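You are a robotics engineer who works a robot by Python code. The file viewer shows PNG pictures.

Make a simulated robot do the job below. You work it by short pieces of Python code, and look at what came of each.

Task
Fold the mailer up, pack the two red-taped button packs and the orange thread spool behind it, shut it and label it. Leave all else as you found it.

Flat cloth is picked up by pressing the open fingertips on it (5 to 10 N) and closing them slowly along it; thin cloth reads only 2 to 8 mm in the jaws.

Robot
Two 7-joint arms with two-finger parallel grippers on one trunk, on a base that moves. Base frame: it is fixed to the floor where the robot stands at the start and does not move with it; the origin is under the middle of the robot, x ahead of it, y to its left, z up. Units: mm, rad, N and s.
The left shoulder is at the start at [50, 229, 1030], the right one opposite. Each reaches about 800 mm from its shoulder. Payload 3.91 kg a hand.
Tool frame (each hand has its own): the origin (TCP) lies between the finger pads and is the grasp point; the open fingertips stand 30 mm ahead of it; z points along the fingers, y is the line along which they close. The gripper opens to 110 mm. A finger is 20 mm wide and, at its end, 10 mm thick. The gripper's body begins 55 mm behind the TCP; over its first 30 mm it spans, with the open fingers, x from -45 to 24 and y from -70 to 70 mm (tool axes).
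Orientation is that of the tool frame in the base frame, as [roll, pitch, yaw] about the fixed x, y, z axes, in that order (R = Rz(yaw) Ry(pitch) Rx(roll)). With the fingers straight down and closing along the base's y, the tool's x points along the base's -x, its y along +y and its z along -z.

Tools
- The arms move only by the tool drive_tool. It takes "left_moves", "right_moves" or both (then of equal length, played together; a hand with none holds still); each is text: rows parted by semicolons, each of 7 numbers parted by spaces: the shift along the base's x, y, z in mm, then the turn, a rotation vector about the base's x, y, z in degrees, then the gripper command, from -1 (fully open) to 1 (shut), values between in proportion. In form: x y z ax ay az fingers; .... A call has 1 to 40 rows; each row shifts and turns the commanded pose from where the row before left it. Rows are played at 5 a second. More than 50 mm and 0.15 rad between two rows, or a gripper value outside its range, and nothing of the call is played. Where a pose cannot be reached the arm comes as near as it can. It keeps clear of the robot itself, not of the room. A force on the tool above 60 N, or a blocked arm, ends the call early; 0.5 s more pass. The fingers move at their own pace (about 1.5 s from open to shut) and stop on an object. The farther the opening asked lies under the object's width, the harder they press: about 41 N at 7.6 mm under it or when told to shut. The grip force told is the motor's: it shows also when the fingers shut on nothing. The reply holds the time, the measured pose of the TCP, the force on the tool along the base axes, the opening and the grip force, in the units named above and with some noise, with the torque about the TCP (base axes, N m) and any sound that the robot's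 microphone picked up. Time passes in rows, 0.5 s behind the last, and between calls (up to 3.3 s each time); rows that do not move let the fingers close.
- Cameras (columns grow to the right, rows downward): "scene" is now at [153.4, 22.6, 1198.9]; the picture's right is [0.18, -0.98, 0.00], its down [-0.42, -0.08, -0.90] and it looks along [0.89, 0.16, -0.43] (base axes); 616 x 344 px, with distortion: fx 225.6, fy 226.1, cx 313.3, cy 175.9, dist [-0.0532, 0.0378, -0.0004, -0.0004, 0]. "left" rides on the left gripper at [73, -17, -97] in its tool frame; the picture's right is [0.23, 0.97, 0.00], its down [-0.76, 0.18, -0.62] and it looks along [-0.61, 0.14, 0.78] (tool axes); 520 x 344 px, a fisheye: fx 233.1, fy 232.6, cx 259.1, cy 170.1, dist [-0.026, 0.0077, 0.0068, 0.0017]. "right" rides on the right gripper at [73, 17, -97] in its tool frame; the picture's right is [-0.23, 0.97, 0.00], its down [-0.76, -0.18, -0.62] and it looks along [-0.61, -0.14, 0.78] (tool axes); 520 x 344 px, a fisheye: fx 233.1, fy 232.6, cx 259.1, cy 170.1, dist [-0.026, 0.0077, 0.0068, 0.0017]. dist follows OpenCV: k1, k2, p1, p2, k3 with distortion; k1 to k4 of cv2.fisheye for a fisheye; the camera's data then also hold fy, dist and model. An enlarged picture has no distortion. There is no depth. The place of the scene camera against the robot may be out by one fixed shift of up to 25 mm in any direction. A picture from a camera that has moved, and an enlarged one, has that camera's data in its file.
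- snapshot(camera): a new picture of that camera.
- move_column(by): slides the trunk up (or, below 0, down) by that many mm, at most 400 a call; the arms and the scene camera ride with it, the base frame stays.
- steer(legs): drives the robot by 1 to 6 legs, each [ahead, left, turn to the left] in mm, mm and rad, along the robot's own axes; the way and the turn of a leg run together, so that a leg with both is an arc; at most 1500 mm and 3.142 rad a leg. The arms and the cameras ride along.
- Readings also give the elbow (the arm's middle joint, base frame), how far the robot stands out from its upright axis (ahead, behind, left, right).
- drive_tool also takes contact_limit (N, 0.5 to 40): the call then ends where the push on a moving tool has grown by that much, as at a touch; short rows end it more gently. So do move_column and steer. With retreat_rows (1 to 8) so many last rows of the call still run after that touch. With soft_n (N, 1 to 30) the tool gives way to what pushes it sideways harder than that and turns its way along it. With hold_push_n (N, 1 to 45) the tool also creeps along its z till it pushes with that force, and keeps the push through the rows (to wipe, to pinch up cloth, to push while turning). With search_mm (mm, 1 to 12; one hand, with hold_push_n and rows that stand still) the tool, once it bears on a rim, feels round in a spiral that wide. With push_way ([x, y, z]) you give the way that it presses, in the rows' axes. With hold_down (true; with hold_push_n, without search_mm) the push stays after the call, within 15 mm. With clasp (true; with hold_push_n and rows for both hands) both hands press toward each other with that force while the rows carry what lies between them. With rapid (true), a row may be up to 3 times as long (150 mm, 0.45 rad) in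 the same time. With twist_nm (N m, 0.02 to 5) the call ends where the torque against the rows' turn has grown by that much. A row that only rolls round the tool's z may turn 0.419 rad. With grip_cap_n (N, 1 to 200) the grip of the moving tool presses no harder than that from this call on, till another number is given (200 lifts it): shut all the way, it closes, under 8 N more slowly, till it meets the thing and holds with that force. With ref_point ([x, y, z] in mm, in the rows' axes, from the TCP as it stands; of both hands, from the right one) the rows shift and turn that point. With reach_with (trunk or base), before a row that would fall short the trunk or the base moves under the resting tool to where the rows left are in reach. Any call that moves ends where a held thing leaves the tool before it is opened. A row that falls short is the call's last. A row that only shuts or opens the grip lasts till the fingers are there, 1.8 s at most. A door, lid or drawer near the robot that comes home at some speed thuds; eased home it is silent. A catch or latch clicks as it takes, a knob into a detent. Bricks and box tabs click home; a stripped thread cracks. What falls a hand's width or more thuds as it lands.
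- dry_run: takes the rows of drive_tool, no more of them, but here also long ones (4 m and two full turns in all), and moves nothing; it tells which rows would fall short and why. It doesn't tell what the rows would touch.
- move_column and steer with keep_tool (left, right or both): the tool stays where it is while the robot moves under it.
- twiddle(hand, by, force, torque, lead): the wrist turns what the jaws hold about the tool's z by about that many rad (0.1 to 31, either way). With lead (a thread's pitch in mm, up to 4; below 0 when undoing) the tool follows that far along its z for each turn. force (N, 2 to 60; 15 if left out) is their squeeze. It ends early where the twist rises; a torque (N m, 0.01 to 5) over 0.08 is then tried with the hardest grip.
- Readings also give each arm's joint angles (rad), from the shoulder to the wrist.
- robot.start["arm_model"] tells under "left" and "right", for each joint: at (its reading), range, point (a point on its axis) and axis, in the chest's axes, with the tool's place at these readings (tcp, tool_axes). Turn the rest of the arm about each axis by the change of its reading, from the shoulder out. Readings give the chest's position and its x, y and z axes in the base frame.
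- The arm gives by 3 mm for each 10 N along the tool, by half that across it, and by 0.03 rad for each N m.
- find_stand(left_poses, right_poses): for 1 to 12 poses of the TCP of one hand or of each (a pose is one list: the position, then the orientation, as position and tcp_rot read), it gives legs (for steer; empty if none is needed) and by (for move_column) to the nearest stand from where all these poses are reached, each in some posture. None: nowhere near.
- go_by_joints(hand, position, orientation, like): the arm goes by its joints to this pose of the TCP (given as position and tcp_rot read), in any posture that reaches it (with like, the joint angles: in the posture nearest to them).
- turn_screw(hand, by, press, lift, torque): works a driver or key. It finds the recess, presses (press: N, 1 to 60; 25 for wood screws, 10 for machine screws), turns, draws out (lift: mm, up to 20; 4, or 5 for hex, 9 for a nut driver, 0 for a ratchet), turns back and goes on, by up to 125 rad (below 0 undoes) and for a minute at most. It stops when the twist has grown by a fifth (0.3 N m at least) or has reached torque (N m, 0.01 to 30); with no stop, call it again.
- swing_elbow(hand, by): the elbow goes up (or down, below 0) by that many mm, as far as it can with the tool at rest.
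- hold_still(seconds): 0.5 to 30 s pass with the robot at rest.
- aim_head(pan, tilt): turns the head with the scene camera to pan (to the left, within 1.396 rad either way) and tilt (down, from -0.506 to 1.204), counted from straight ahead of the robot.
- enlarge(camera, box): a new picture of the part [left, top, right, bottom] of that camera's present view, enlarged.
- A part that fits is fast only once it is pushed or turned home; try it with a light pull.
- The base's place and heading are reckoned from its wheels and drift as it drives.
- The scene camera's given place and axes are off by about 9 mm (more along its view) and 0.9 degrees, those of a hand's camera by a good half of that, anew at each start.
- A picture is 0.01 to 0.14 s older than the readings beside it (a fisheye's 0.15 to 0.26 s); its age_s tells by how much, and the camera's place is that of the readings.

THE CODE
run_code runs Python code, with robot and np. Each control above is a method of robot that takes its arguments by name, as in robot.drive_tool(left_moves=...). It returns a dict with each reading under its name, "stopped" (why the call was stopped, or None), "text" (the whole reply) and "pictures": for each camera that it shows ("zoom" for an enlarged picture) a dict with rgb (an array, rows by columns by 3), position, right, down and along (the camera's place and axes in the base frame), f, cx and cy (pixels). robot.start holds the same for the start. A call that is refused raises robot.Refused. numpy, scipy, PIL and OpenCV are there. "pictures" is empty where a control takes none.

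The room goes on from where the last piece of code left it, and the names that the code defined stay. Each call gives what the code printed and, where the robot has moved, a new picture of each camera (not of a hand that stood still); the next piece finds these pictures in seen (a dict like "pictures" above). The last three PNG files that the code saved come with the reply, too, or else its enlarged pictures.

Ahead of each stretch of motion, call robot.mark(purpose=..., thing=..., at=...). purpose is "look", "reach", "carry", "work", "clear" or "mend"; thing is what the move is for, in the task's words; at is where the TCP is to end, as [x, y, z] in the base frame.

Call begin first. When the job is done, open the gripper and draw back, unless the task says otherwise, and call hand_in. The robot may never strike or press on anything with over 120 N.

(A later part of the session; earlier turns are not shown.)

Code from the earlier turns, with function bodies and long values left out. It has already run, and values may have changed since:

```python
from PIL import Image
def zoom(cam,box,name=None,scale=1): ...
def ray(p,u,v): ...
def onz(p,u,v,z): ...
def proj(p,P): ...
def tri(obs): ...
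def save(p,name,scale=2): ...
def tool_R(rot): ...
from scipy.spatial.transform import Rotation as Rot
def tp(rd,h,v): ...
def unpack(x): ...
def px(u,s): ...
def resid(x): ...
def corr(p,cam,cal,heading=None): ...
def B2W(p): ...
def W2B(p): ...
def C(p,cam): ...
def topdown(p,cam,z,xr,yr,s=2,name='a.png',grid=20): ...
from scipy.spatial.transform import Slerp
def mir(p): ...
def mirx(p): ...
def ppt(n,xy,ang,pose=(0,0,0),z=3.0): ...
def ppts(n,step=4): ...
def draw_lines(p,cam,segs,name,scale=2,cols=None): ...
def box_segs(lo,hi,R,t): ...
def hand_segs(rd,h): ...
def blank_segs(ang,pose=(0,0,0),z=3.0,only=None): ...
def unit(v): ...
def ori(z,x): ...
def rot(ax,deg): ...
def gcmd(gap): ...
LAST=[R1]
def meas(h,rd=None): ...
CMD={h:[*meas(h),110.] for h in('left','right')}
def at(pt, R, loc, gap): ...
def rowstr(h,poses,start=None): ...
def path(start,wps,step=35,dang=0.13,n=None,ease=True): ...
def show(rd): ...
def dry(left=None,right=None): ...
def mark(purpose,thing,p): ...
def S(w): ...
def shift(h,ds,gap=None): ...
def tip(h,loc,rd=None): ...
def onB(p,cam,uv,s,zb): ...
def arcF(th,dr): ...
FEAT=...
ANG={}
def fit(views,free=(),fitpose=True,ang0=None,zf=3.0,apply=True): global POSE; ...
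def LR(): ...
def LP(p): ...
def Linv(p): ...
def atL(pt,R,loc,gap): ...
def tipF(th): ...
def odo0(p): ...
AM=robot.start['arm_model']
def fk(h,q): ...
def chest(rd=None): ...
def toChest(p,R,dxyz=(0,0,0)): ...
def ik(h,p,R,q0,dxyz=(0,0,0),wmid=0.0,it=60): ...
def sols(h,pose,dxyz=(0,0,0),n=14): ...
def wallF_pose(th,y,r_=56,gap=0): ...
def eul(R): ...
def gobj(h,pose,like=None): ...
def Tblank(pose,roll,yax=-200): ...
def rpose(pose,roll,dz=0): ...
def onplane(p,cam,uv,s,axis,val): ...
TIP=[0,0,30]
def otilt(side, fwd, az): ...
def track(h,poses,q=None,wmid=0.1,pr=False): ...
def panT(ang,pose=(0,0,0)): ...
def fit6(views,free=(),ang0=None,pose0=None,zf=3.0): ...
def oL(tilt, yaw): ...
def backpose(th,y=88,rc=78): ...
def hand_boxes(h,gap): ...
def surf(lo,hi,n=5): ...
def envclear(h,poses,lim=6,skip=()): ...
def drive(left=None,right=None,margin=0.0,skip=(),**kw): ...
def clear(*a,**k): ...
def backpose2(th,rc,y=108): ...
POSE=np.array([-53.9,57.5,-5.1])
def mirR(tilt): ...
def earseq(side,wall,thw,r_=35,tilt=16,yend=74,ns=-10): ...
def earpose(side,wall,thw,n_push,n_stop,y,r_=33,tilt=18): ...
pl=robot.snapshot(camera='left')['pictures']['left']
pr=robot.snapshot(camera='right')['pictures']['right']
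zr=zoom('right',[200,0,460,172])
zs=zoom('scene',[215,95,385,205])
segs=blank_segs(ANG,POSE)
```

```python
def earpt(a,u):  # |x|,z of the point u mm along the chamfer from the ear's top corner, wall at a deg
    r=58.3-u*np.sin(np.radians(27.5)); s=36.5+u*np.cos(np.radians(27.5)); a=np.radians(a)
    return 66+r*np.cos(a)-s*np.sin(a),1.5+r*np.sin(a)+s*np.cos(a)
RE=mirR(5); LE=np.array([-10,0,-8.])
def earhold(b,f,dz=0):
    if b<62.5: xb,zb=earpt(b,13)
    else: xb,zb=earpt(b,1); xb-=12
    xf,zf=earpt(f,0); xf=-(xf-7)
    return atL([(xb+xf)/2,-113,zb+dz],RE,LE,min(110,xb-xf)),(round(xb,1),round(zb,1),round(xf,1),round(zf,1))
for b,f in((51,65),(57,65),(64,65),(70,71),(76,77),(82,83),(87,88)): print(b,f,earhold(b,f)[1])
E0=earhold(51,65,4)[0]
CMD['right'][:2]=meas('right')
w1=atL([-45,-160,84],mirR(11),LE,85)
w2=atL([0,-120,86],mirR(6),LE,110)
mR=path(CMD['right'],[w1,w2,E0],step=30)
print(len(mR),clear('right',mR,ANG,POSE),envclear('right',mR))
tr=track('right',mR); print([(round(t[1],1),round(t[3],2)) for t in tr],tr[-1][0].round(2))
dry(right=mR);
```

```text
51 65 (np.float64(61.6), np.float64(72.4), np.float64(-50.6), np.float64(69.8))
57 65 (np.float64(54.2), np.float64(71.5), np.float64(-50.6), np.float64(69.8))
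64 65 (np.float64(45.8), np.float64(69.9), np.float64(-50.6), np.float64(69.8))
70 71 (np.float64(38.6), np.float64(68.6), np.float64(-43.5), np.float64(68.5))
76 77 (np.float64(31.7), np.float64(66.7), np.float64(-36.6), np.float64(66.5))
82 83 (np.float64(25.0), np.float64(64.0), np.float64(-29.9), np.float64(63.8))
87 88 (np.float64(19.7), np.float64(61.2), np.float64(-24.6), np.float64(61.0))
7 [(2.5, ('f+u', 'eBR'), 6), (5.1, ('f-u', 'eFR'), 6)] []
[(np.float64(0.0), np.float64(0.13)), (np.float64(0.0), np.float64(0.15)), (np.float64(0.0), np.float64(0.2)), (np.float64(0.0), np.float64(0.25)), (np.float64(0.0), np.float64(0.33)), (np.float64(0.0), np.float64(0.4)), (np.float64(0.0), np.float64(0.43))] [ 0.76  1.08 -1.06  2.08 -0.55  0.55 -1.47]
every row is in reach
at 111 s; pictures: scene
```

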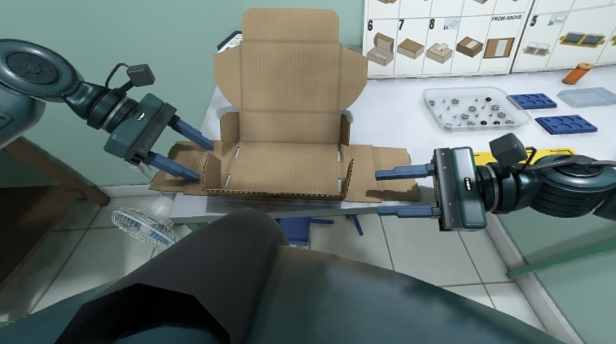

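```python
def dense(h,m,k=4):
    out=[];prev=CMD[h]
    for w in m:
        sl=Slerp([0,1],Rot.from_matrix([prev[1],w[1]]))
        for f in np.arange(1,k+1)/k: out.append([prev[0]+(w[0]-prev[0])*f,sl(f).as_matrix(),prev[2]+(w[2]-prev[2])*f])
        prev=w
    return out
cl=clear('right',dense('right',mR),ANG,POSE); print(cl)
assert min(c[0] for c in cl)>2
mark('reach','right ears of the mailer',E0[0])
drive(right=mR,grip_cap_n=200)
mark('work','right ears of the mailer (draw the long walls upright)',earhold(87,88)[0][0])
rd=drive(right=shift('right',[[0,0,-1.5],[0,0,0],[0,0,0],[0,0,0]]),hold_push_n=6,push_way=[0,0,-1])
print(Linv(tip('right',LE)))
zs=zoom('scene',[215,95,405,215],'a.png',2)
```

```text
[(2.5, ('f+u', 'eBR'), 27), (5.1, ('f-u', 'eFR'), 27), (7.4, ('f+', 'eBR'), 20)]
t=112.3 stopped=None
left p=[-34.9 230.6  31.7] err=[2.9 0.4 0. ] aerr=[-0.5  0.1  0.2] gap=69.8 gf=0.0 F=[-0.8  0.2 13.5] T=[-0.21  0.17  0.05] q=[ 0.71  0.96 -0.63  1.87  1.78 -1.46  2.15]
right p=[-61.6 -47.3  85.6] err=[ 1.  -0.6 -0. ] aerr=[0.1 0.  0.1] gap=109.9 gf=0.1 F=[ 0.2 -0.1  0.4] T=[-0.01  0.01  0.02] q=[ 0.83  1.09 -1.15  2.07 -0.47  0.53 -1.55]
right joints allow a turn about the tool's z of: [5.585, -2.094]
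stops so far: 2, the hardest at 63 N
chest z 1029.7
t=113.3 stopped=None
left p=[-34.9 230.6  31.7] err=[2.9 0.4 0. ] aerr=[-0.5  0.1  0.2] gap=69.8 gf=0.0 F=[-0.1 -1.5 13.2] T=[-0.16  0.22  0.09] q=[ 0.71  0.96 -0.63  1.87  1.78 -1.46  2.15]
right p=[-62.4 -47.4  82.1] err=[ 0.2 -0.7 -2. ] aerr=[-0.1 -0.7 -0. ] gap=109.9 gf=0.1 F=[-0.3 -0.1  5.5] T=[-0.09 -0.28 -0.05] q=[ 0.81  1.09 -1.14  2.07 -0.47  0.53 -1.57]
left_mean force: [0.86, -0.86, 13.81]
right_mean force: [0.21, -0.73, 5.11]
right joints allow a turn about the tool's z of: [5.585, -1.92]
stops so far: 2, the hardest at 63 N
chest z 1029.7
[   5.93288195 -113.62007833   72.8329649 ]
at 113 s; pictures: scene, right, a.png
```

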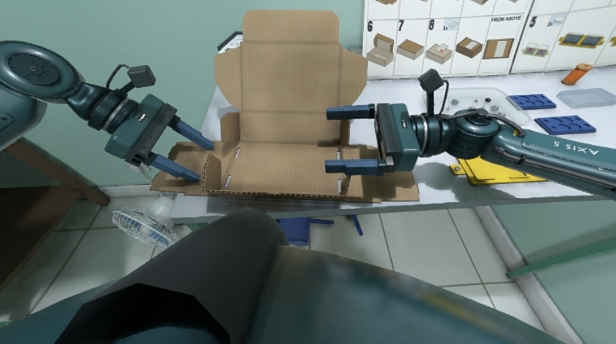

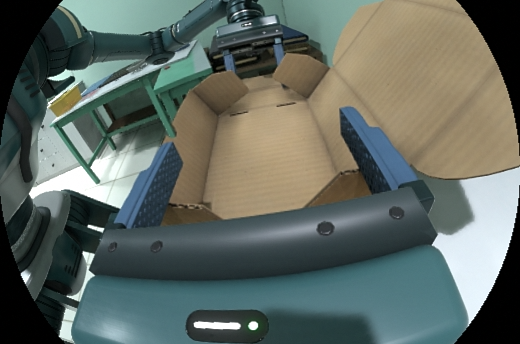

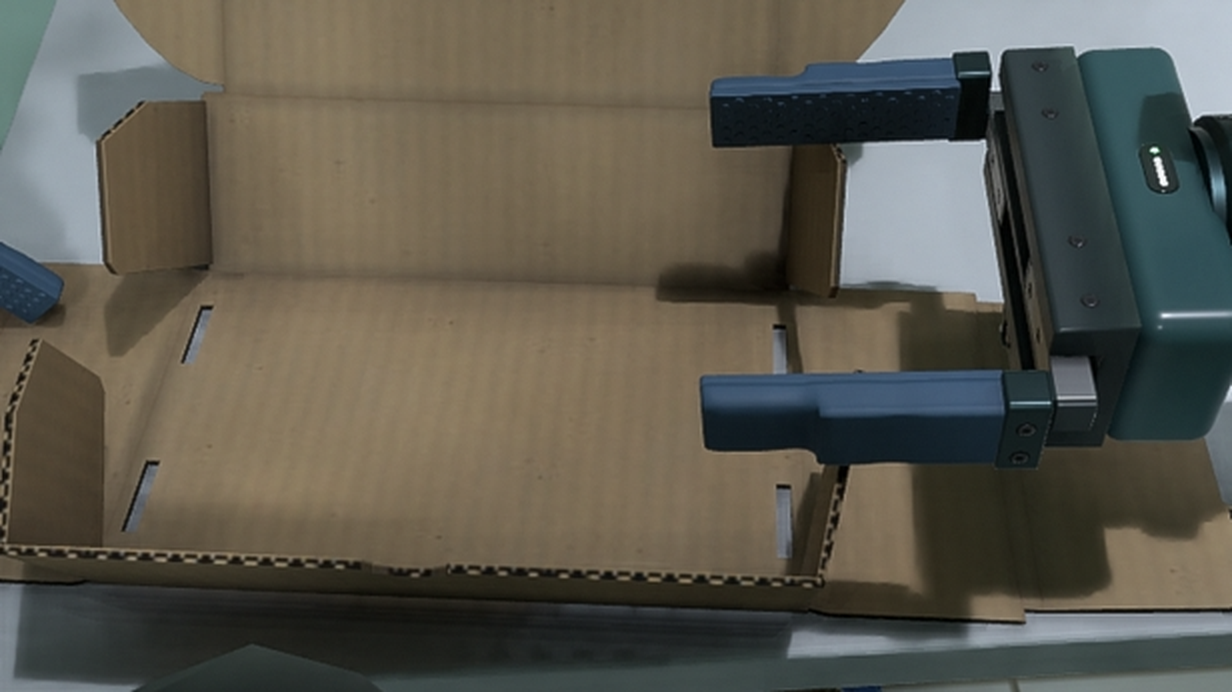

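```python
seq=[(55,65),(60,65),(64.5,65.5),(68,69),(71,72),(74,75),(77,78),(80,81),(83,84),(85,86),(87,88)]
P0_=earhold(51,65)[0]
base=CMD['right']
mR=[]
for i,(b,f) in enumerate(seq):
    e=earhold(b,f,-min(0.8,0.3*i))[0]
    mR.append([base[0]+e[0]-P0_[0],base[1],e[2]])
mR+= [mR[-1]]*2
print([round(m[2],1) for m in mR])
rd=drive(right=mR)
print(Linv(tip('right',LE)))
zs=zoom('scene',[215,95,405,215],'a.png',2)
zr=zoom('right',[170,10,350,150],'b.png',2)
```

```text
[107.2, 101.1, 95.1, 86.8, 79.8, 72.8, 66.0, 59.3, 52.7, 48.5, 44.2, 44.2, 44.2]
t=116.1 stopped=None
left p=[-34.9 230.6  31.7] err=[2.9 0.4 0. ] aerr=[-0.5  0.1  0.2] gap=69.8 gf=0.0 F=[-0.4 -1.2 13.1] T=[-0.16  0.2   0.05] q=[ 0.71  0.96 -0.63  1.87  1.78 -1.46  2.15]
right p=[-70.4 -45.5  71.4] err=[-0.1  1.   1.3] aerr=[ 0.3  0.6 -0.1] gap=43.4 gf=0.0 F=[-0.5 -0.6 10.4] T=[-0.04 -0.01  0.  ] q=[ 0.77  1.09 -1.14  2.08 -0.46  0.52 -1.6 ]
left_mean force: [1.25, -0.29, 13.37]
right_mean force: [0.64, -0.62, 10.41]
right joints allow a turn about the tool's z of: [5.76, -1.92]
stops so far: 2, the hardest at 63 N
chest z 1029.7
[  -2.33707753 -112.61749824   62.09575632]
at 116 s; pictures: scene, right, a.png, b.png
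```

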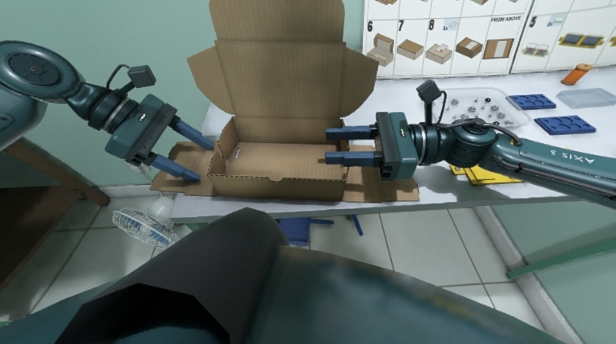

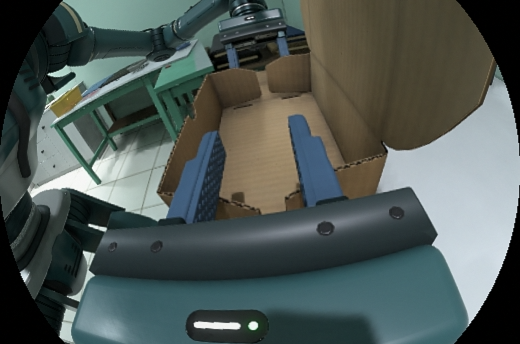

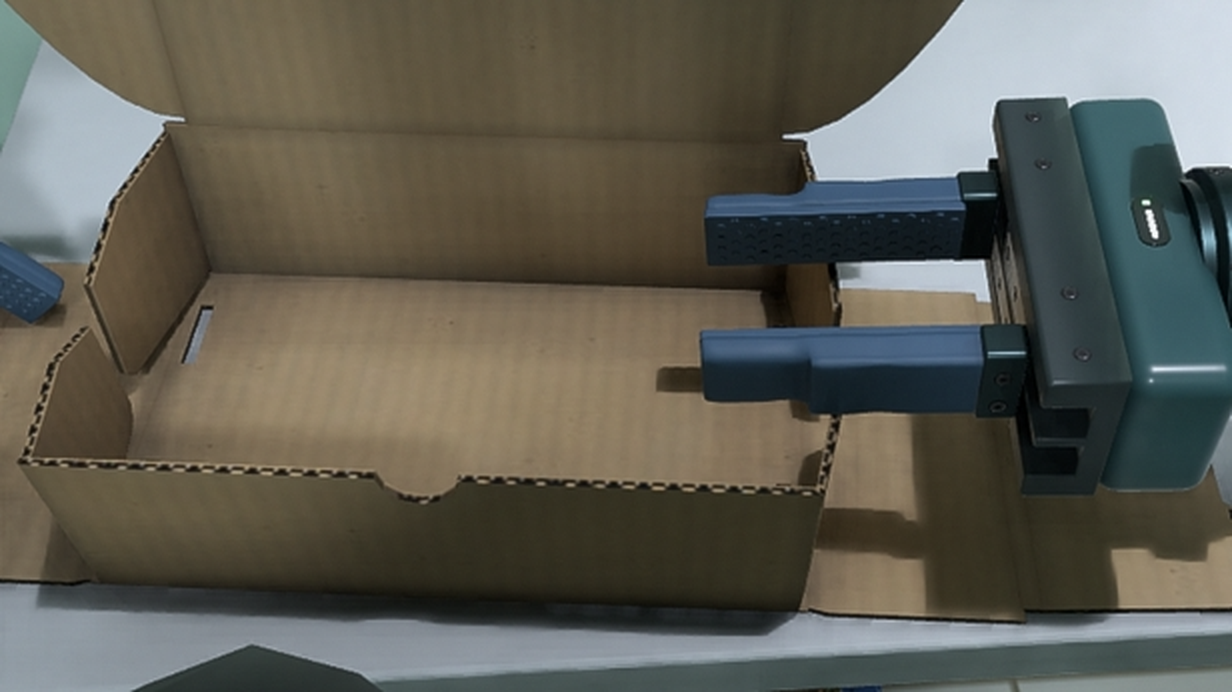

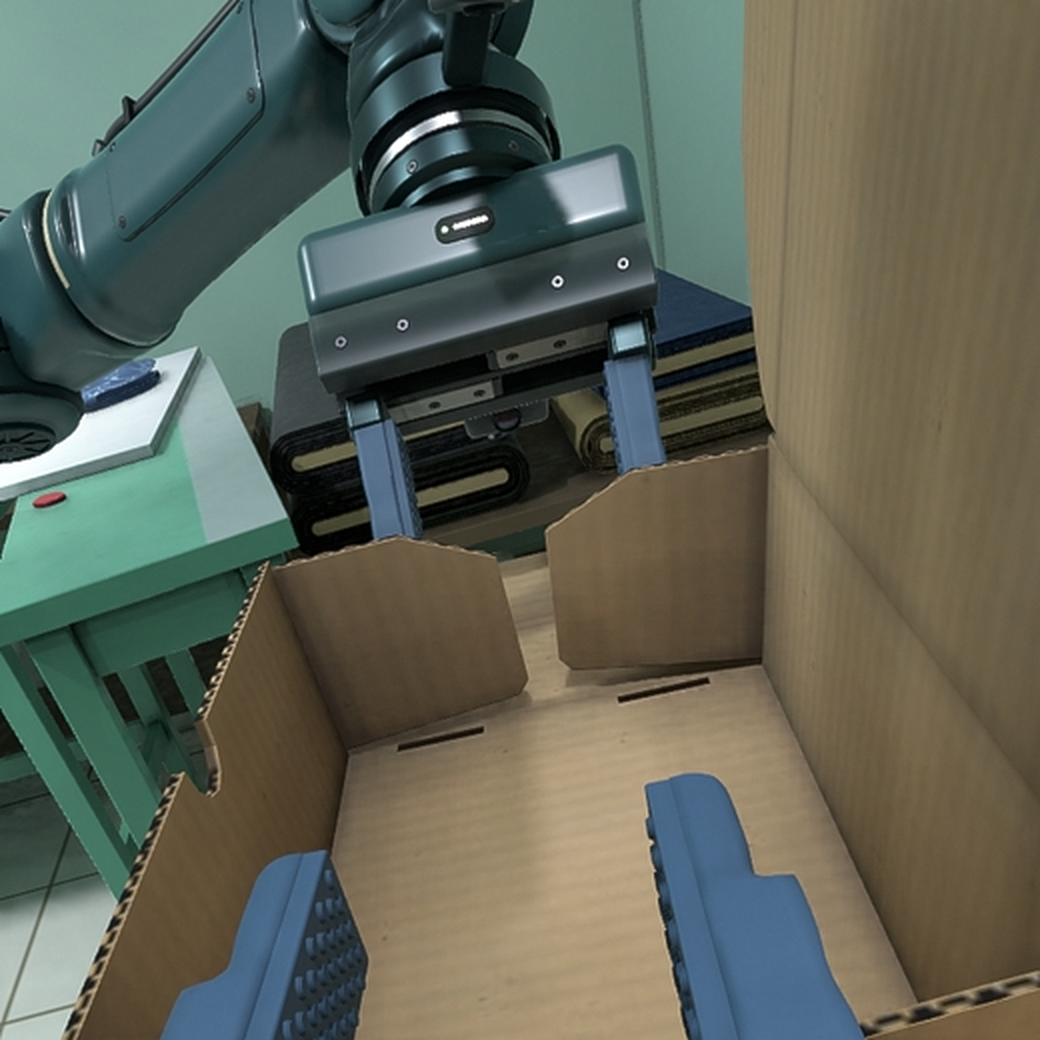

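```python
a_,p_=fit([(zs,'scene',2,{('F',-128.5,105,1.5):(20,461),('F',-128.5,-105,1.5):(826,492),('B',128.5,105,3):(164,123),('B',128.5,-105,3):(805,140),('eFL',-111.5,166,1.5):(86,329),('eBL',111.5,166,1.5):(88,283),'sLB':(198,334)}),
 (zr,'right',2,{'eFL2':(397,538),'eFL1':(497,560),'eBL2':(624,472),'eBL1':(546,528),'sLF':(441,739),'sLB':(664,689),'bwL':(769,447),'fwL':(271,566)})],free=('F','B','eFL','eBL'),ang0={'F':88,'B':87},fitpose=False)
zs2=zoom('scene',[170,0,400,130])
draw_lines(zs2,'scene',blank_segs(ANG,POSE),'a.png',2)
draw_lines(zr,'right',blank_segs(ANG,POSE),'b.png',2)
```

```text
pose [-56.38  57.38  -6.46] {'F': 88.4, 'B': 85.0, 'eFL': 84.9, 'eBL': 81.7} res {"('F', -128.5, 105, 1.5)": 1.9, "('F', -128.5, -105, 1.5)": 1.9, "('B', 128.5, 105, 3)": 1.4, "('B', 128.5, -105, 3)": 1.9, "('eFL', -111.5, 166, 1.5)": 0.5, "('eBL', 111.5, 166, 1.5)": 0.9, 'sLB': 0.7, 'eFL2': 0.3, 'eFL1': 1.1, 'eBL2': 1.4, 'eBL1': 0.2, 'sLF': 1.1, 'bwL': 2.9, 'fwL': 2.1}
at 116 s; pictures: a.png, b.png
```

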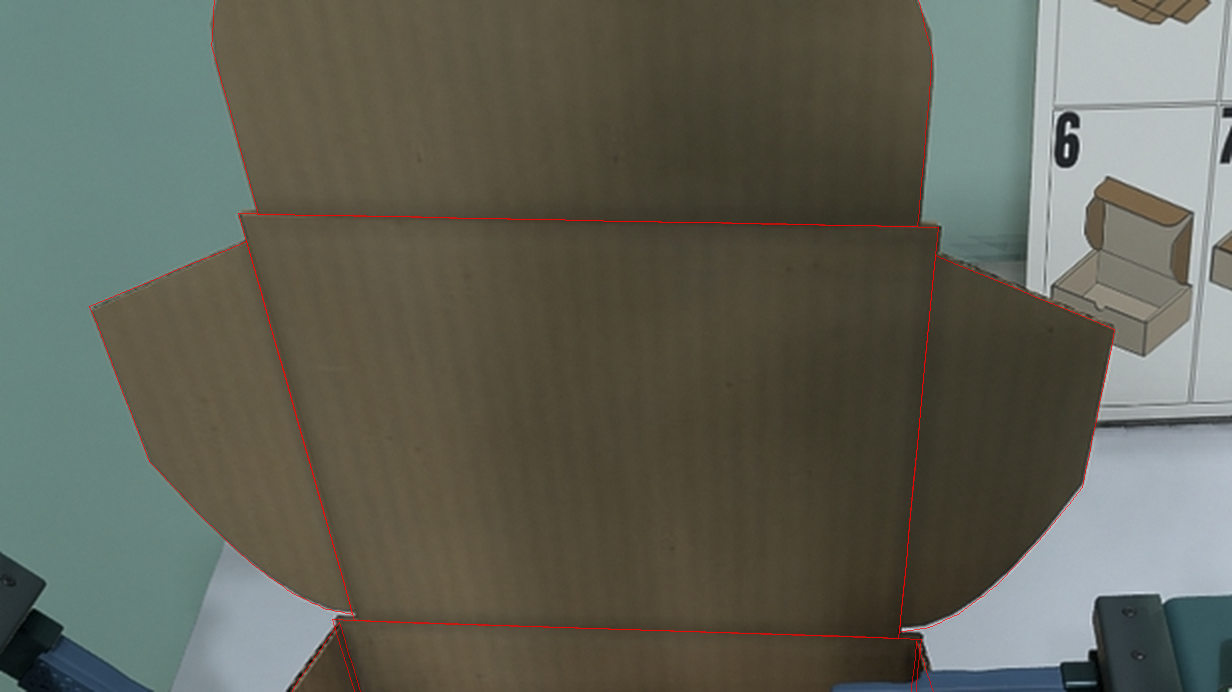

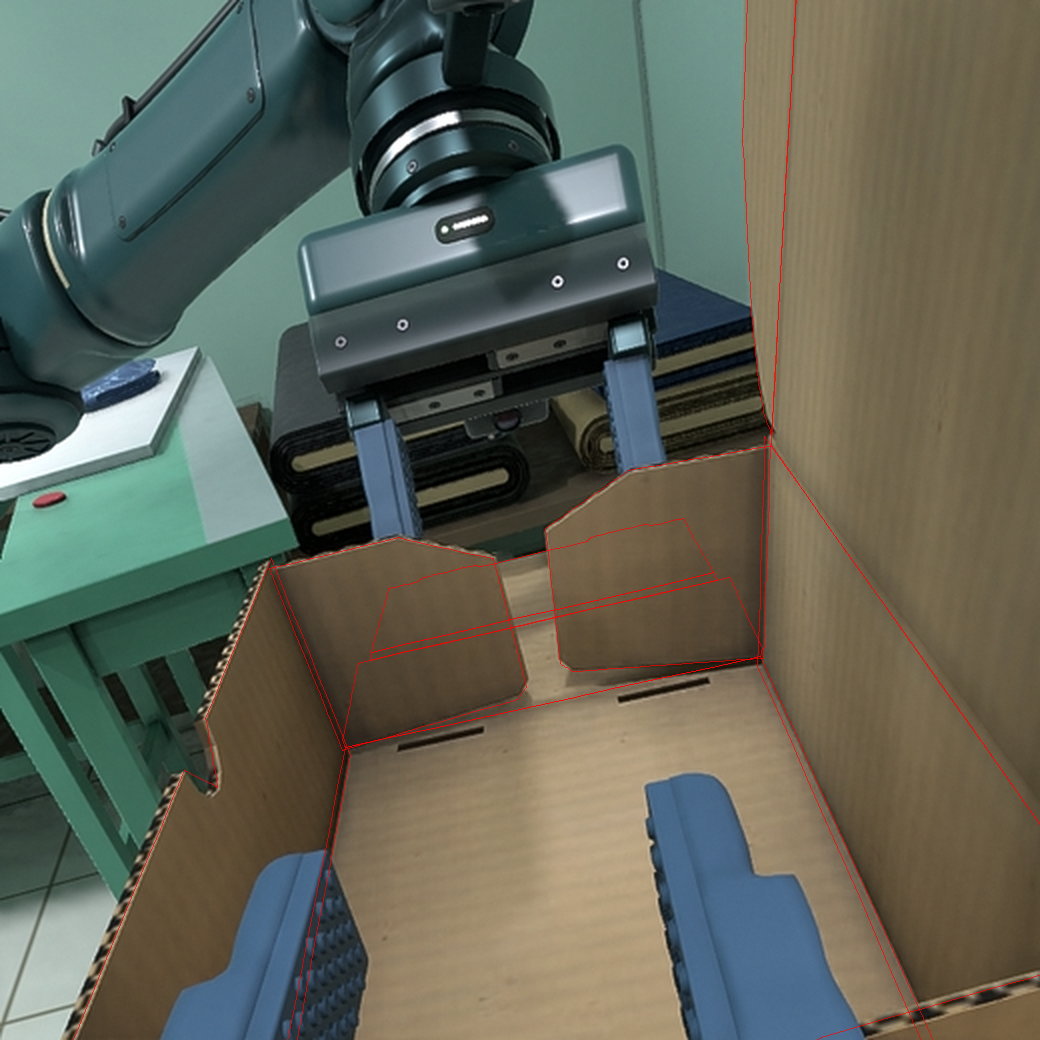

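```python
def Rs(tau,s=1):  # side-wall hand: camera to the front, closing across the wall; wrist leans outward by tau (s=1 left, -1 right)
    t=np.radians(tau); return ori([0,-s*np.sin(t),-np.cos(t)],[-1,0,0])
def dv(a): a=np.radians(a); return np.array([np.cos(a),np.sin(a)])
def wallpt(a,b1,b2,d2):  # (|y|,z) on the outer face of the inner wall, d2 from crease 178
    t=a+b1+b2
    return np.array([108,1.5])+63*dv(a)+7*dv(a+b1)+d2*dv(t)+1.5*dv(t-90)
def sidepose(yz,tau,gap,loc,s=1,x=0):
    # loc: (offset from inner pad toward its back, distance from the tip)
    return atL([x,s*yz[0],yz[1]],Rs(tau,s),[0,-s*(gap/2+loc[0]),30-loc[1]],gap)
def sideang(a,b1,b2,s=1):
    A=dict(ANG); k='L' if s>0 else 'R'; A.update({'o'+k:a,'t'+k:b1,'i'+k:b2}); return A
print(np.array(AM['left']['range']).round(2).tolist())
CMD['left'][:2]=meas('left'); print(Linv(tip('left',TIP)))
Rnow=LR().T@CMD['left'][1]
Rsc=Rs(45)
sl=Slerp([0,1],Rot.from_matrix([Rnow,Rsc]))
u0=atL([0,172,16],sl(0.05).as_matrix(),TIP,62)
u1=atL([0,215,30],sl(0.5).as_matrix(),TIP,30)
u2=sidepose((253,10),45,6,(10,0))
u3=sidepose((241.5,-2),45,6,(10,13))
mA=path(CMD['left'],[u0,u1,u2,u3],step=30,dang=0.14)
print(len(mA),clear('left',dense('left',mA),ANG,POSE)[:6],envclear('left',mA))
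tr=track('left',mA,pr=True)
```

```text
[[-1.15, 2.97], [-0.4, 2.57], [-2.57, 2.57], [0.03, 2.51], [-2.86, 2.86], [-2.01, 2.01], [-3.0, 3.0]]
[  2.13670546 154.8541444    9.06702867]
15 [(0.6, ('f+', 'oL'), 0), (1.4, ('f-', 'oL'), 0), (2.0, ('f+', 'tL'), 2), (3.5, ('f+', 'iL'), 4), (3.6, ('f-', 'tL'), 1), (3.7, ('f-', 'iL'), 59)] [(4.1, ('f+', 'bench'), 0), (5.5, ('f-', 'bench'), 0)]
0 [ 0.73  1.   -0.65  1.86  1.83 -1.46  2.07] 0.0 [ 179.  484. -121.] 0.55
1 [ 0.73  1.05 -0.65  1.84  1.87 -1.46  1.92] 0.0 [ 173.  491. -113.] 0.55
2 [ 0.74  1.07 -0.65  1.83  1.9  -1.46  1.77] 0.0 [ 169.  495. -107.] 0.55
3 [ 0.74  1.09 -0.65  1.82  1.92 -1.46  1.62] 0.0 [ 166.  498. -103.] 0.55
4 [ 0.75  1.1  -0.65  1.8   1.94 -1.46  1.48] 0.0 [ 165.  500. -100.] 0.54
5 [ 0.75  1.11 -0.65  1.79  1.95 -1.47  1.33] 0.0 [163. 501. -98.] 0.54
6 [ 0.75  1.12 -0.65  1.77  1.97 -1.48  1.18] 0.0 [161. 503. -96.] 0.53
7 [ 0.74  1.13 -0.64  1.75  1.98 -1.48  1.03] 0.0 [159. 504. -95.] 0.52
8 [ 0.73  1.14 -0.64  1.72  2.   -1.5   0.87] 0.0 [156. 506. -94.] 0.51
9 [ 0.72  1.15 -0.63  1.69  2.01 -1.51  0.71] 0.0 [154. 507. -93.] 0.5
10 [ 0.71  1.15 -0.63  1.66  2.02 -1.52  0.55] 0.0 [152. 507. -93.] 0.49
11 [ 0.7   1.15 -0.63  1.63  2.02 -1.52  0.39] 0.0 [151. 507. -95.] 0.48
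12 [ 0.69  1.14 -0.64  1.61  2.02 -1.52  0.24] 0.0 [151. 506. -97.] 0.48
13 [ 0.67  1.13 -0.66  1.63  2.   -1.48  0.2 ] 0.0 [ 151.  504. -103.] 0.52
14 [ 0.66  1.12 -0.67  1.64  1.99 -1.45  0.21] 0.0 [ 152.  502. -107.] 0.55
at 116 s; pictures: none, as the robot has not moved
```

```python
TH_=np.array([0,13,25,32,40,60,200]);MM=np.array([0,.11,.17,.18,.17,.105,.105])
def equil(a):
    b1=b2=0
    for it in range(60):
        E=wallpt(a,b1,b2,59.7)/1000; C0=np.array([.108,.0015]); Rr=np.array([-.108,0])
        Ma=np.interp(a,TH_,MM)
        row=lambda c:[E[1]-c[1],E[0]-c[0]]
        H,V=np.linalg.solve([row(C0),row(Rr)],[Ma,0.07])
        C1=C0+.063*dv(a);C2=C1+.007*dv(a+b1)
        m=[np.dot(row(c),[H,V])/0.955 for c in(C1,C2)]
        b1+=0.5*(np.interp(m[0],MM[:4],TH_[:4])-b1);b2+=0.5*(np.interp(m[1],MM[:4],TH_[:4])-b2)
    return b1,b2,H,V,E*1000
for a in(3,6,10,15,20,25,32,40,50,60,75,88):
    b1,b2,H,V,E=equil(a); print(a,round(b1,1),round(b2,1),'H %.2f V %.2f'%(H,V),E.round(1),'r',np.linalg.norm(E-[108,1.5]).round(1))
```

```text
3 1.6 1.4 H -0.17 V 0.21 [237.4  10.1] r 129.7
6 4.1 3.7 H 2.00 V 0.08 [235.9  22.1] r 129.5
10 7.6 7.0 H 2.61 V -0.09 [231.6  38. ] r 128.9
15 11.1 10.3 H 2.78 V -0.25 [224.1  55.1] r 127.9
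20 13.5 12.3 H 2.75 V -0.37 [215.8  68.6] r 127.0
25 17.5 15.4 H 2.66 V -0.48 [203.2  82.7] r 125.1
32 17.5 15.3 H 2.44 V -0.53 [192.7  93.6] r 125.1
40 13.9 12.3 H 2.07 V -0.48 [185.8 101.7] r 126.9
50 10.0 9.0 H 1.45 V -0.32 [174.8 111. ] r 128.3
60 7.1 6.4 H 0.97 V -0.17 [160.6 119.3] r 129.0
75 6.9 6.2 H 0.85 V -0.17 [128.7 128.9] r 129.1
88 6.8 6.1 H 0.80 V -0.17 [ 99.9 130.4] r 129.1
at 116 s; pictures: none, as the robot has not moved
```

```python
def rollplan(s=1,x=0,ov=12,start=0):
    K=[]
    for a,tau,g in((0,45,6),(3,40,6),(6,32,6),(10,25,6),(15,20,6),(20,16,6),(25,13,6),(32,12,12),(42,12,20),(52,12,28),(62,12,36)):
        if a<start: continue
        b1,b2=equil(a)[:2] if a else (0,0)
        K.append((sidepose(wallpt(a,b1,b2,59.7),tau,g,(9.5,ov),s,x),(a,b1,b2)))
    d=59.7-ov
    for a,b1,b2,g in((75,7,6,45),(88,7,6,52),(90,13,12,52),(90,21.5,18.5,52),(90,32,23,52),(90,46,20,52),(90,60,18,52)):
        K.append((sidepose(wallpt(a,b1,b2,d),12,g,(9,0),s,x),(a,b1,b2)))
    d-=9
    for b1,b2,tau,m in((72,18,12,3.5),(87,18,11,1),(95,25,9,0),(96,39,6,0),(96,54,3,0),(94,71,0,0),(88,86,0,0)):
        q=wallpt(90,b1,b2,d); g=(109.5+m-q[0])/np.cos(np.radians(tau))
        K.append((sidepose(q,tau,g,(0,0),s,x),(90,b1,b2)))
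    return K
K=rollplan()
q=tr[-1][0]
for i,(p,ang) in enumerate(K):
    q,e,el,mg=ik('left',p[0],p[1],q,wmid=0.1,it=25)
    o=Linv(p[0]+p[1]@[0,p[2]/2,30])
    print(i,np.round(ang),'tcp',Linv(p[0]).round(1),'gap %.1f'%p[2],'outer tip',o[1:].round(1),'mg %.2f e%.0f'%(mg,e),[c[:2] for c in clear('left',[p],sideang(*ang),POSE) if c[1][1]!='iL' or c[1][0][0]!='f'][:4])
print(q.round(2),el.round())
```

```text
0 [0 0 0] tcp [ -0.  259.3   3.9] gap 6.0 outer tip [240.2 -19.4] mg 0.56 e0 []
1 [3. 2. 1.] tcp [  0.  258.6  15.9] gap 6.0 outer tip [241.6  -9. ] mg 0.54 e0 []
2 [6. 4. 4.] tcp [ -0.  256.   30.7] gap 6.0 outer tip [242.7   3.7] mg 0.50 e0 []
3 [10.  8.  7.] tcp [ -0.  250.6  49.1] gap 6.0 outer tip [240.6  20.6] mg 0.45 e0 []
4 [15. 11. 10.] tcp [  0.  242.   67.7] gap 6.0 outer tip [234.6  38.5] mg 0.41 e0 []
5 [20. 14. 12.] tcp [ -0.  232.7  82.5] gap 6.0 outer tip [227.4  52.8] mg 0.38 e0 []
6 [25. 18. 15.] tcp [ -0.  219.4  97.4] gap 6.0 outer tip [215.6  67.5] mg 0.37 e0 []
7 [32. 18. 15.] tcp [ -0.  211.6 108. ] gap 12.0 outer tip [211.2  77.4] mg 0.37 e0 []
8 [42. 13. 12.] tcp [ -0.  207.1 117. ] gap 20.0 outer tip [210.6  85.5] mg 0.39 e0 []
9 [52.  9.  8.] tcp [  0.  198.9 125.5] gap 28.0 outer tip [206.4  93.3] mg 0.40 e0 []
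10 [62.  7.  6.] tcp [ -0.  187.1 133. ] gap 36.0 outer tip [198.5  99.9] mg 0.41 e0 []
11 [75  7  6] tcp [ -0.  165.5 139.7] gap 45.0 outer tip [181.3 105.7] mg 0.42 e0 []
12 [88  7  6] tcp [ -0.  142.4 140.6] gap 52.0 outer tip [161.6 105.9] mg 0.45 e0 []
13 [90 13 12] tcp [  0.  128.1 137.3] gap 52.0 outer tip [147.3 102.5] mg 0.47 e0 []
14 [90. 22. 18.] tcp [  0.  116.4 130.6] gap 52.0 outer tip [135.6  95.8] mg 0.49 e0 []
15 [90 32 23] tcp [  0.  106.5 121.1] gap 52.0 outer tip [125.7  86.3] mg 0.52 e0 []
16 [90 46 20] tcp [  0.  100.5 112.2] gap 52.0 outer tip [119.7  77.5] mg 0.53 e0 []
17 [90 60 18] tcp [ -0.   96.1 101.5] gap 52.0 outer tip [115.3  66.7] mg 0.55 e0 [(6.1, ('f+', 'oL')), (6.1, ('f+', 'tL'))]
18 [90 72 18] tcp [ 0.  94.1 92.2] gap 51.5 outer tip [113.   57.5] mg 0.55 e0 [(3.2, ('f+', 'eBL')), (3.5, ('f+', 'oL')), (4.9, ('f+', 'tL')), (5.6, ('f+', 'eFL'))]
19 [90 87 18] tcp [-0.  92.6 81.2] gap 48.1 outer tip [110.5  47.1] mg 0.54 e0 [(-1.5, ('f+', 'eBL')), (-1.2, ('f+', 'eFL')), (1.4, ('f+', 'oL')), (4.3, ('f+', 'tL'))]
20 [90 95 25] tcp [ 0.  92.8 72.1] gap 43.3 outer tip [109.5  39.1] mg 0.54 e0 [(-1.5, ('f+', 'eBL')), (-1.5, ('f+', 'eFL')), (0.4, ('f+', 'oL')), (3.5, ('f+u', 'oL'))]
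21 [90 96 39] tcp [-0.  94.2 65.4] gap 37.1 outer tip [109.5  33.6] mg 0.54 e0 [(-1.5, ('f+', 'eBL')), (-1.5, ('f+', 'eFL')), (0.0, ('f+', 'oL')), (1.4, ('f+u', 'eBL'))]
22 [90 96 54] tcp [-0.  96.5 60.2] gap 29.2 outer tip [109.5  29.5] mg 0.52 e0 [(-1.5, ('f+', 'eBL')), (-1.5, ('f+', 'eFL')), (-1.5, ('f+u', 'eBL')), (-0.4, ('f+u', 'eFL'))]
23 [90 94 71] tcp [-0.  99.5 57. ] gap 19.9 outer tip [109.5  27. ] mg 0.49 e0 [(-1.5, ('f+', 'eBL')), (-1.5, ('f+', 'eFL')), (-1.5, ('f+u', 'eBL')), (-1.5, ('f+u', 'eFL'))]
24 [90 88 86] tcp [  0.  102.5  56.4] gap 14.0 outer tip [109.5  26.4] mg 0.50 e0 [(-1.5, ('f+', 'eBL')), (-1.5, ('f+', 'eFL')), (-1.5, ('f+u', 'eBL')), (-1.5, ('f+u', 'eFL'))]
[ 1.71  0.68 -1.68  1.96  1.66 -1.51  1.16] [302. 407.  33.]
at 116 s; pictures: none, as the robot has not moved
```

```python
mark('work','right ears of the mailer (hold the blank down)',CMD['right'][0])
rd=drive(right=shift('right',[[0,0,0]]*3),hold_push_n=14,push_way=[0,0,-1],hold_down=True)
CMD['left'][:2]=meas('left')
if LAST[0]['left_ft_force'][2]>8: CMD['left'][0][2]-=4.5
mA=path(CMD['left'],[u0,u1,u2,u3],step=30,dang=0.145)
cl=clear('left',dense('left',mA)[8:],ANG,POSE); print(cl[:5])
assert min(c[0] for c in cl)>1.5
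mark('reach','left side wall of the mailer',u3[0])
rd=drive(left=mA,skip=('bench',) if min([b[0] for b in envclear('left',mA[1:])]+[9])>-3 else ())
zs=zoom('scene',[110,95,300,235],'a.png',2)
```

```text
t=117.0 stopped=None
left p=[-34.9 230.6  31.7] err=[0. 0. 0.] aerr=[0. 0. 0.] gap=69.8 gf=0.0 F=[ 0.1 -1.  13.5] T=[-0.2   0.2   0.05] q=[ 0.71  0.96 -0.63  1.87  1.78 -1.46  2.15]
right p=[-70.6 -45.5  71.1] err=[-0.3  0.9  1. ] aerr=[ 0.2  0.6 -0. ] gap=43.4 gf=0.0 F=[ 0.3  0.1 13.4] T=[-0.07  0.01  0.05] q=[ 0.77  1.09 -1.14  2.08 -0.46  0.52 -1.6 ]
left_mean force: [1.22, -0.82, 13.1]
right_mean force: [0.12, -0.44, 12.61]
right joints allow a turn about the tool's z of: [5.76, -1.92]
stops so far: 2, the hardest at 63 N
chest z 1029.7
[(3.7, ('f-', 'iL'), 51), (5.6, ('f+', 'iL'), 0), (7.7, ('f-u', 'iL'), 51)]
t=120.3 stopped=None
left p=[-2.890e+01  3.176e+02 -2.000e-01] err=[-2.1 -0.8 -1. ] aerr=[ 0.1 -0.8  0.7] gap=5.8 gf=0.1 F=[ 0.7  0.5 -0.9] T=[-0.02 -0.01  0.05] q=[ 0.48  1.01 -0.4   1.67  1.85 -1.56  0.26]
right p=[-70.9 -45.4  71. ] err=[-0.3  0.2 -0.1] aerr=[-0.1 -0.   0. ] gap=43.4 gf=0.0 F=[-0.8 -2.  13.1] T=[-0.08  0.01 -0.02] q=[ 0.77  1.09 -1.14  2.08 -0.46  0.52 -1.6 ]
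left joints allow a turn about the tool's z of: [3.316, -2.793]
stops so far: 2, the hardest at 63 N
chest z 1029.7
at 120 s; pictures: scene, left, a.png
```

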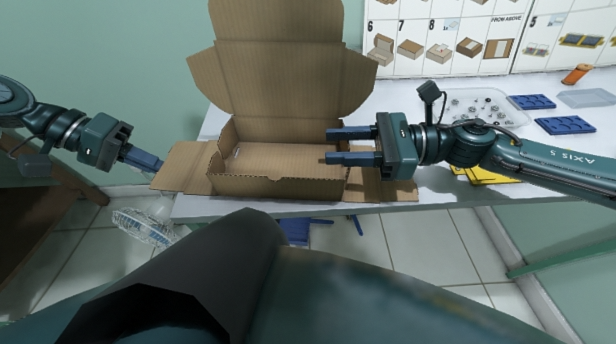

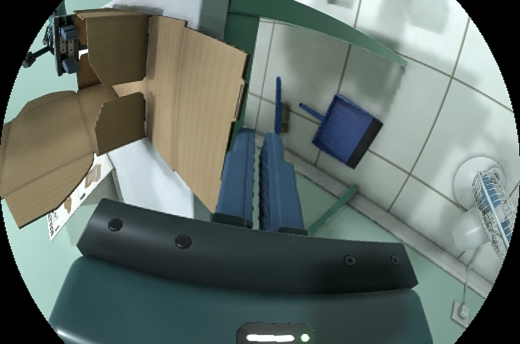

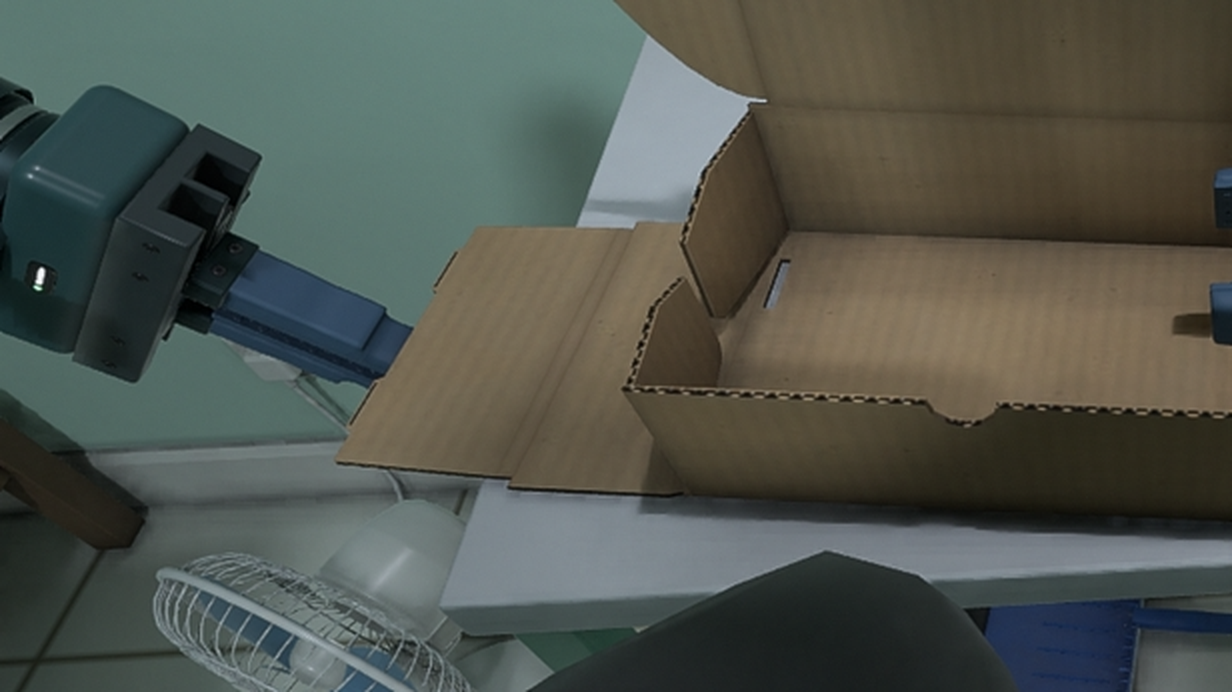

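```python
CMD['left'][:2]=meas('left')
zl=zoom('left',[160,20,330,200])
draw_lines(zl,'left',blank_segs(ANG,POSE,only=['oL','tL','iL','eFL','eBL'])+hand_segs(LAST[0],'left')[:48],'a.png',2)
draw_lines(zs,'scene',blank_segs(ANG,POSE,only=['oL','tL','iL','eFL','eBL'])+hand_segs(LAST[0],'left')[:48],'b.png',2)
print(Linv(tip('left',[0,-12.5,18])))
mB=path(CMD['left'],[k[0] for k in K[:13]],step=17,dang=0.10)
print(len(mB),[round(m[2],1) for m in mB]); dry(left=mB+path(mB[-1],[k[0] for k in K[13:]],step=12,dang=0.1));
```

```text
[ -1.68251933 240.13097478  -4.17079589]
16 [np.float64(6.0), np.float64(6.0), np.float64(6.0), np.float64(6.0), np.float64(6.0), np.float64(6.0), np.float64(6.0), np.float64(6.0), np.float64(6.4), np.float64(13.8), np.float64(24.7), np.float64(33.6), np.float64(40.2), np.float64(45.8), np.float64(50.1), np.float64(52.0)]
every row is in reach
at 120 s; pictures: scene, a.png, b.png
```

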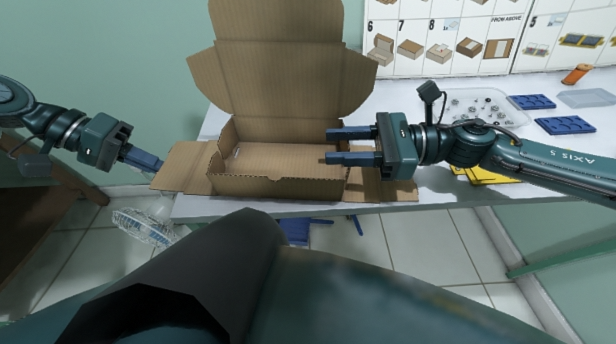

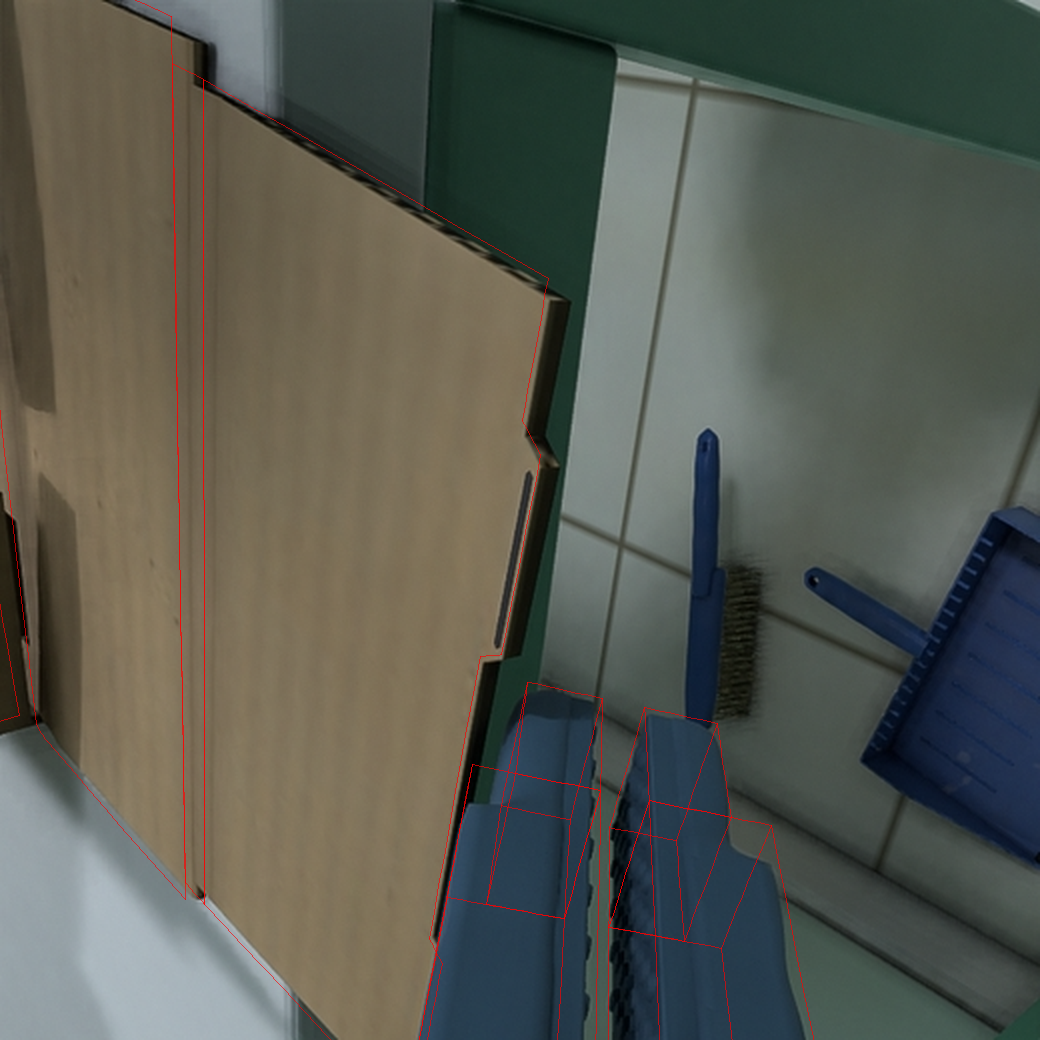

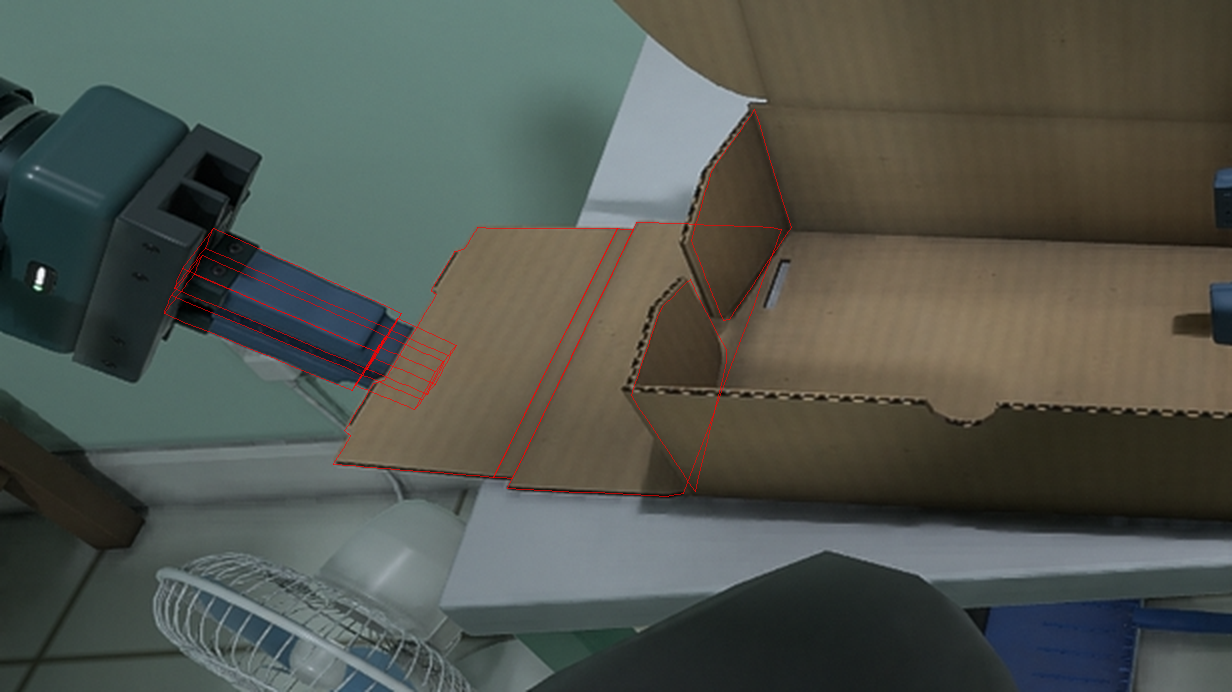

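```python
def fixg(h,m):
    g=CMD[h][2]; out=[]; end=m[-1][2]
    for p,R,w in m:
        if abs(end-w)<3.2 and abs(w-g)>0.01: w=end
        if abs(w-g)>=3.2 or w==end: g=w
        out.append([p,R,float(g)])
    return out
mB=fixg('left',mB)
mark('work','left side wall of the mailer (fold up)',mB[-1][0])
rd=drive(left=mB)
zs=zoom('scene',[150,70,380,210])
draw_lines(zs,'scene',blank_segs(sideang(88,7,6),POSE,only=['oL','tL','iL','base','oR','F']),'a.png',2)
zr=zoom('right',[170,0,350,150],'b.png',2)
```

```text
t=124.0 stopped=None
left p=[-40.  198.2 139.5] err=[ 0.3 -0.7 -1.1] aerr=[ 0.1  0.  -0. ] gap=52.0 gf=0.1 F=[ 0.1  1.1 -0.7] T=[-0.02 -0.02  0.  ] q=[ 1.42  0.81 -1.07  1.94  1.73 -1.8   1.03]
right p=[-70.9 -45.3  71. ] err=[-0.3  0.3 -0.1] aerr=[-0.1 -0.   0. ] gap=43.4 gf=0.0 F=[-0.4 -0.1 14. ] T=[-0.08 -0.01  0.06] q=[ 0.76  1.09 -1.13  2.08 -0.46  0.52 -1.61]
left joints allow a turn about the tool's z of: [4.014, -1.92]
stops so far: 2, the hardest at 63 N
chest z 1031.8
at 124 s; pictures: scene, left, a.png, b.png
```

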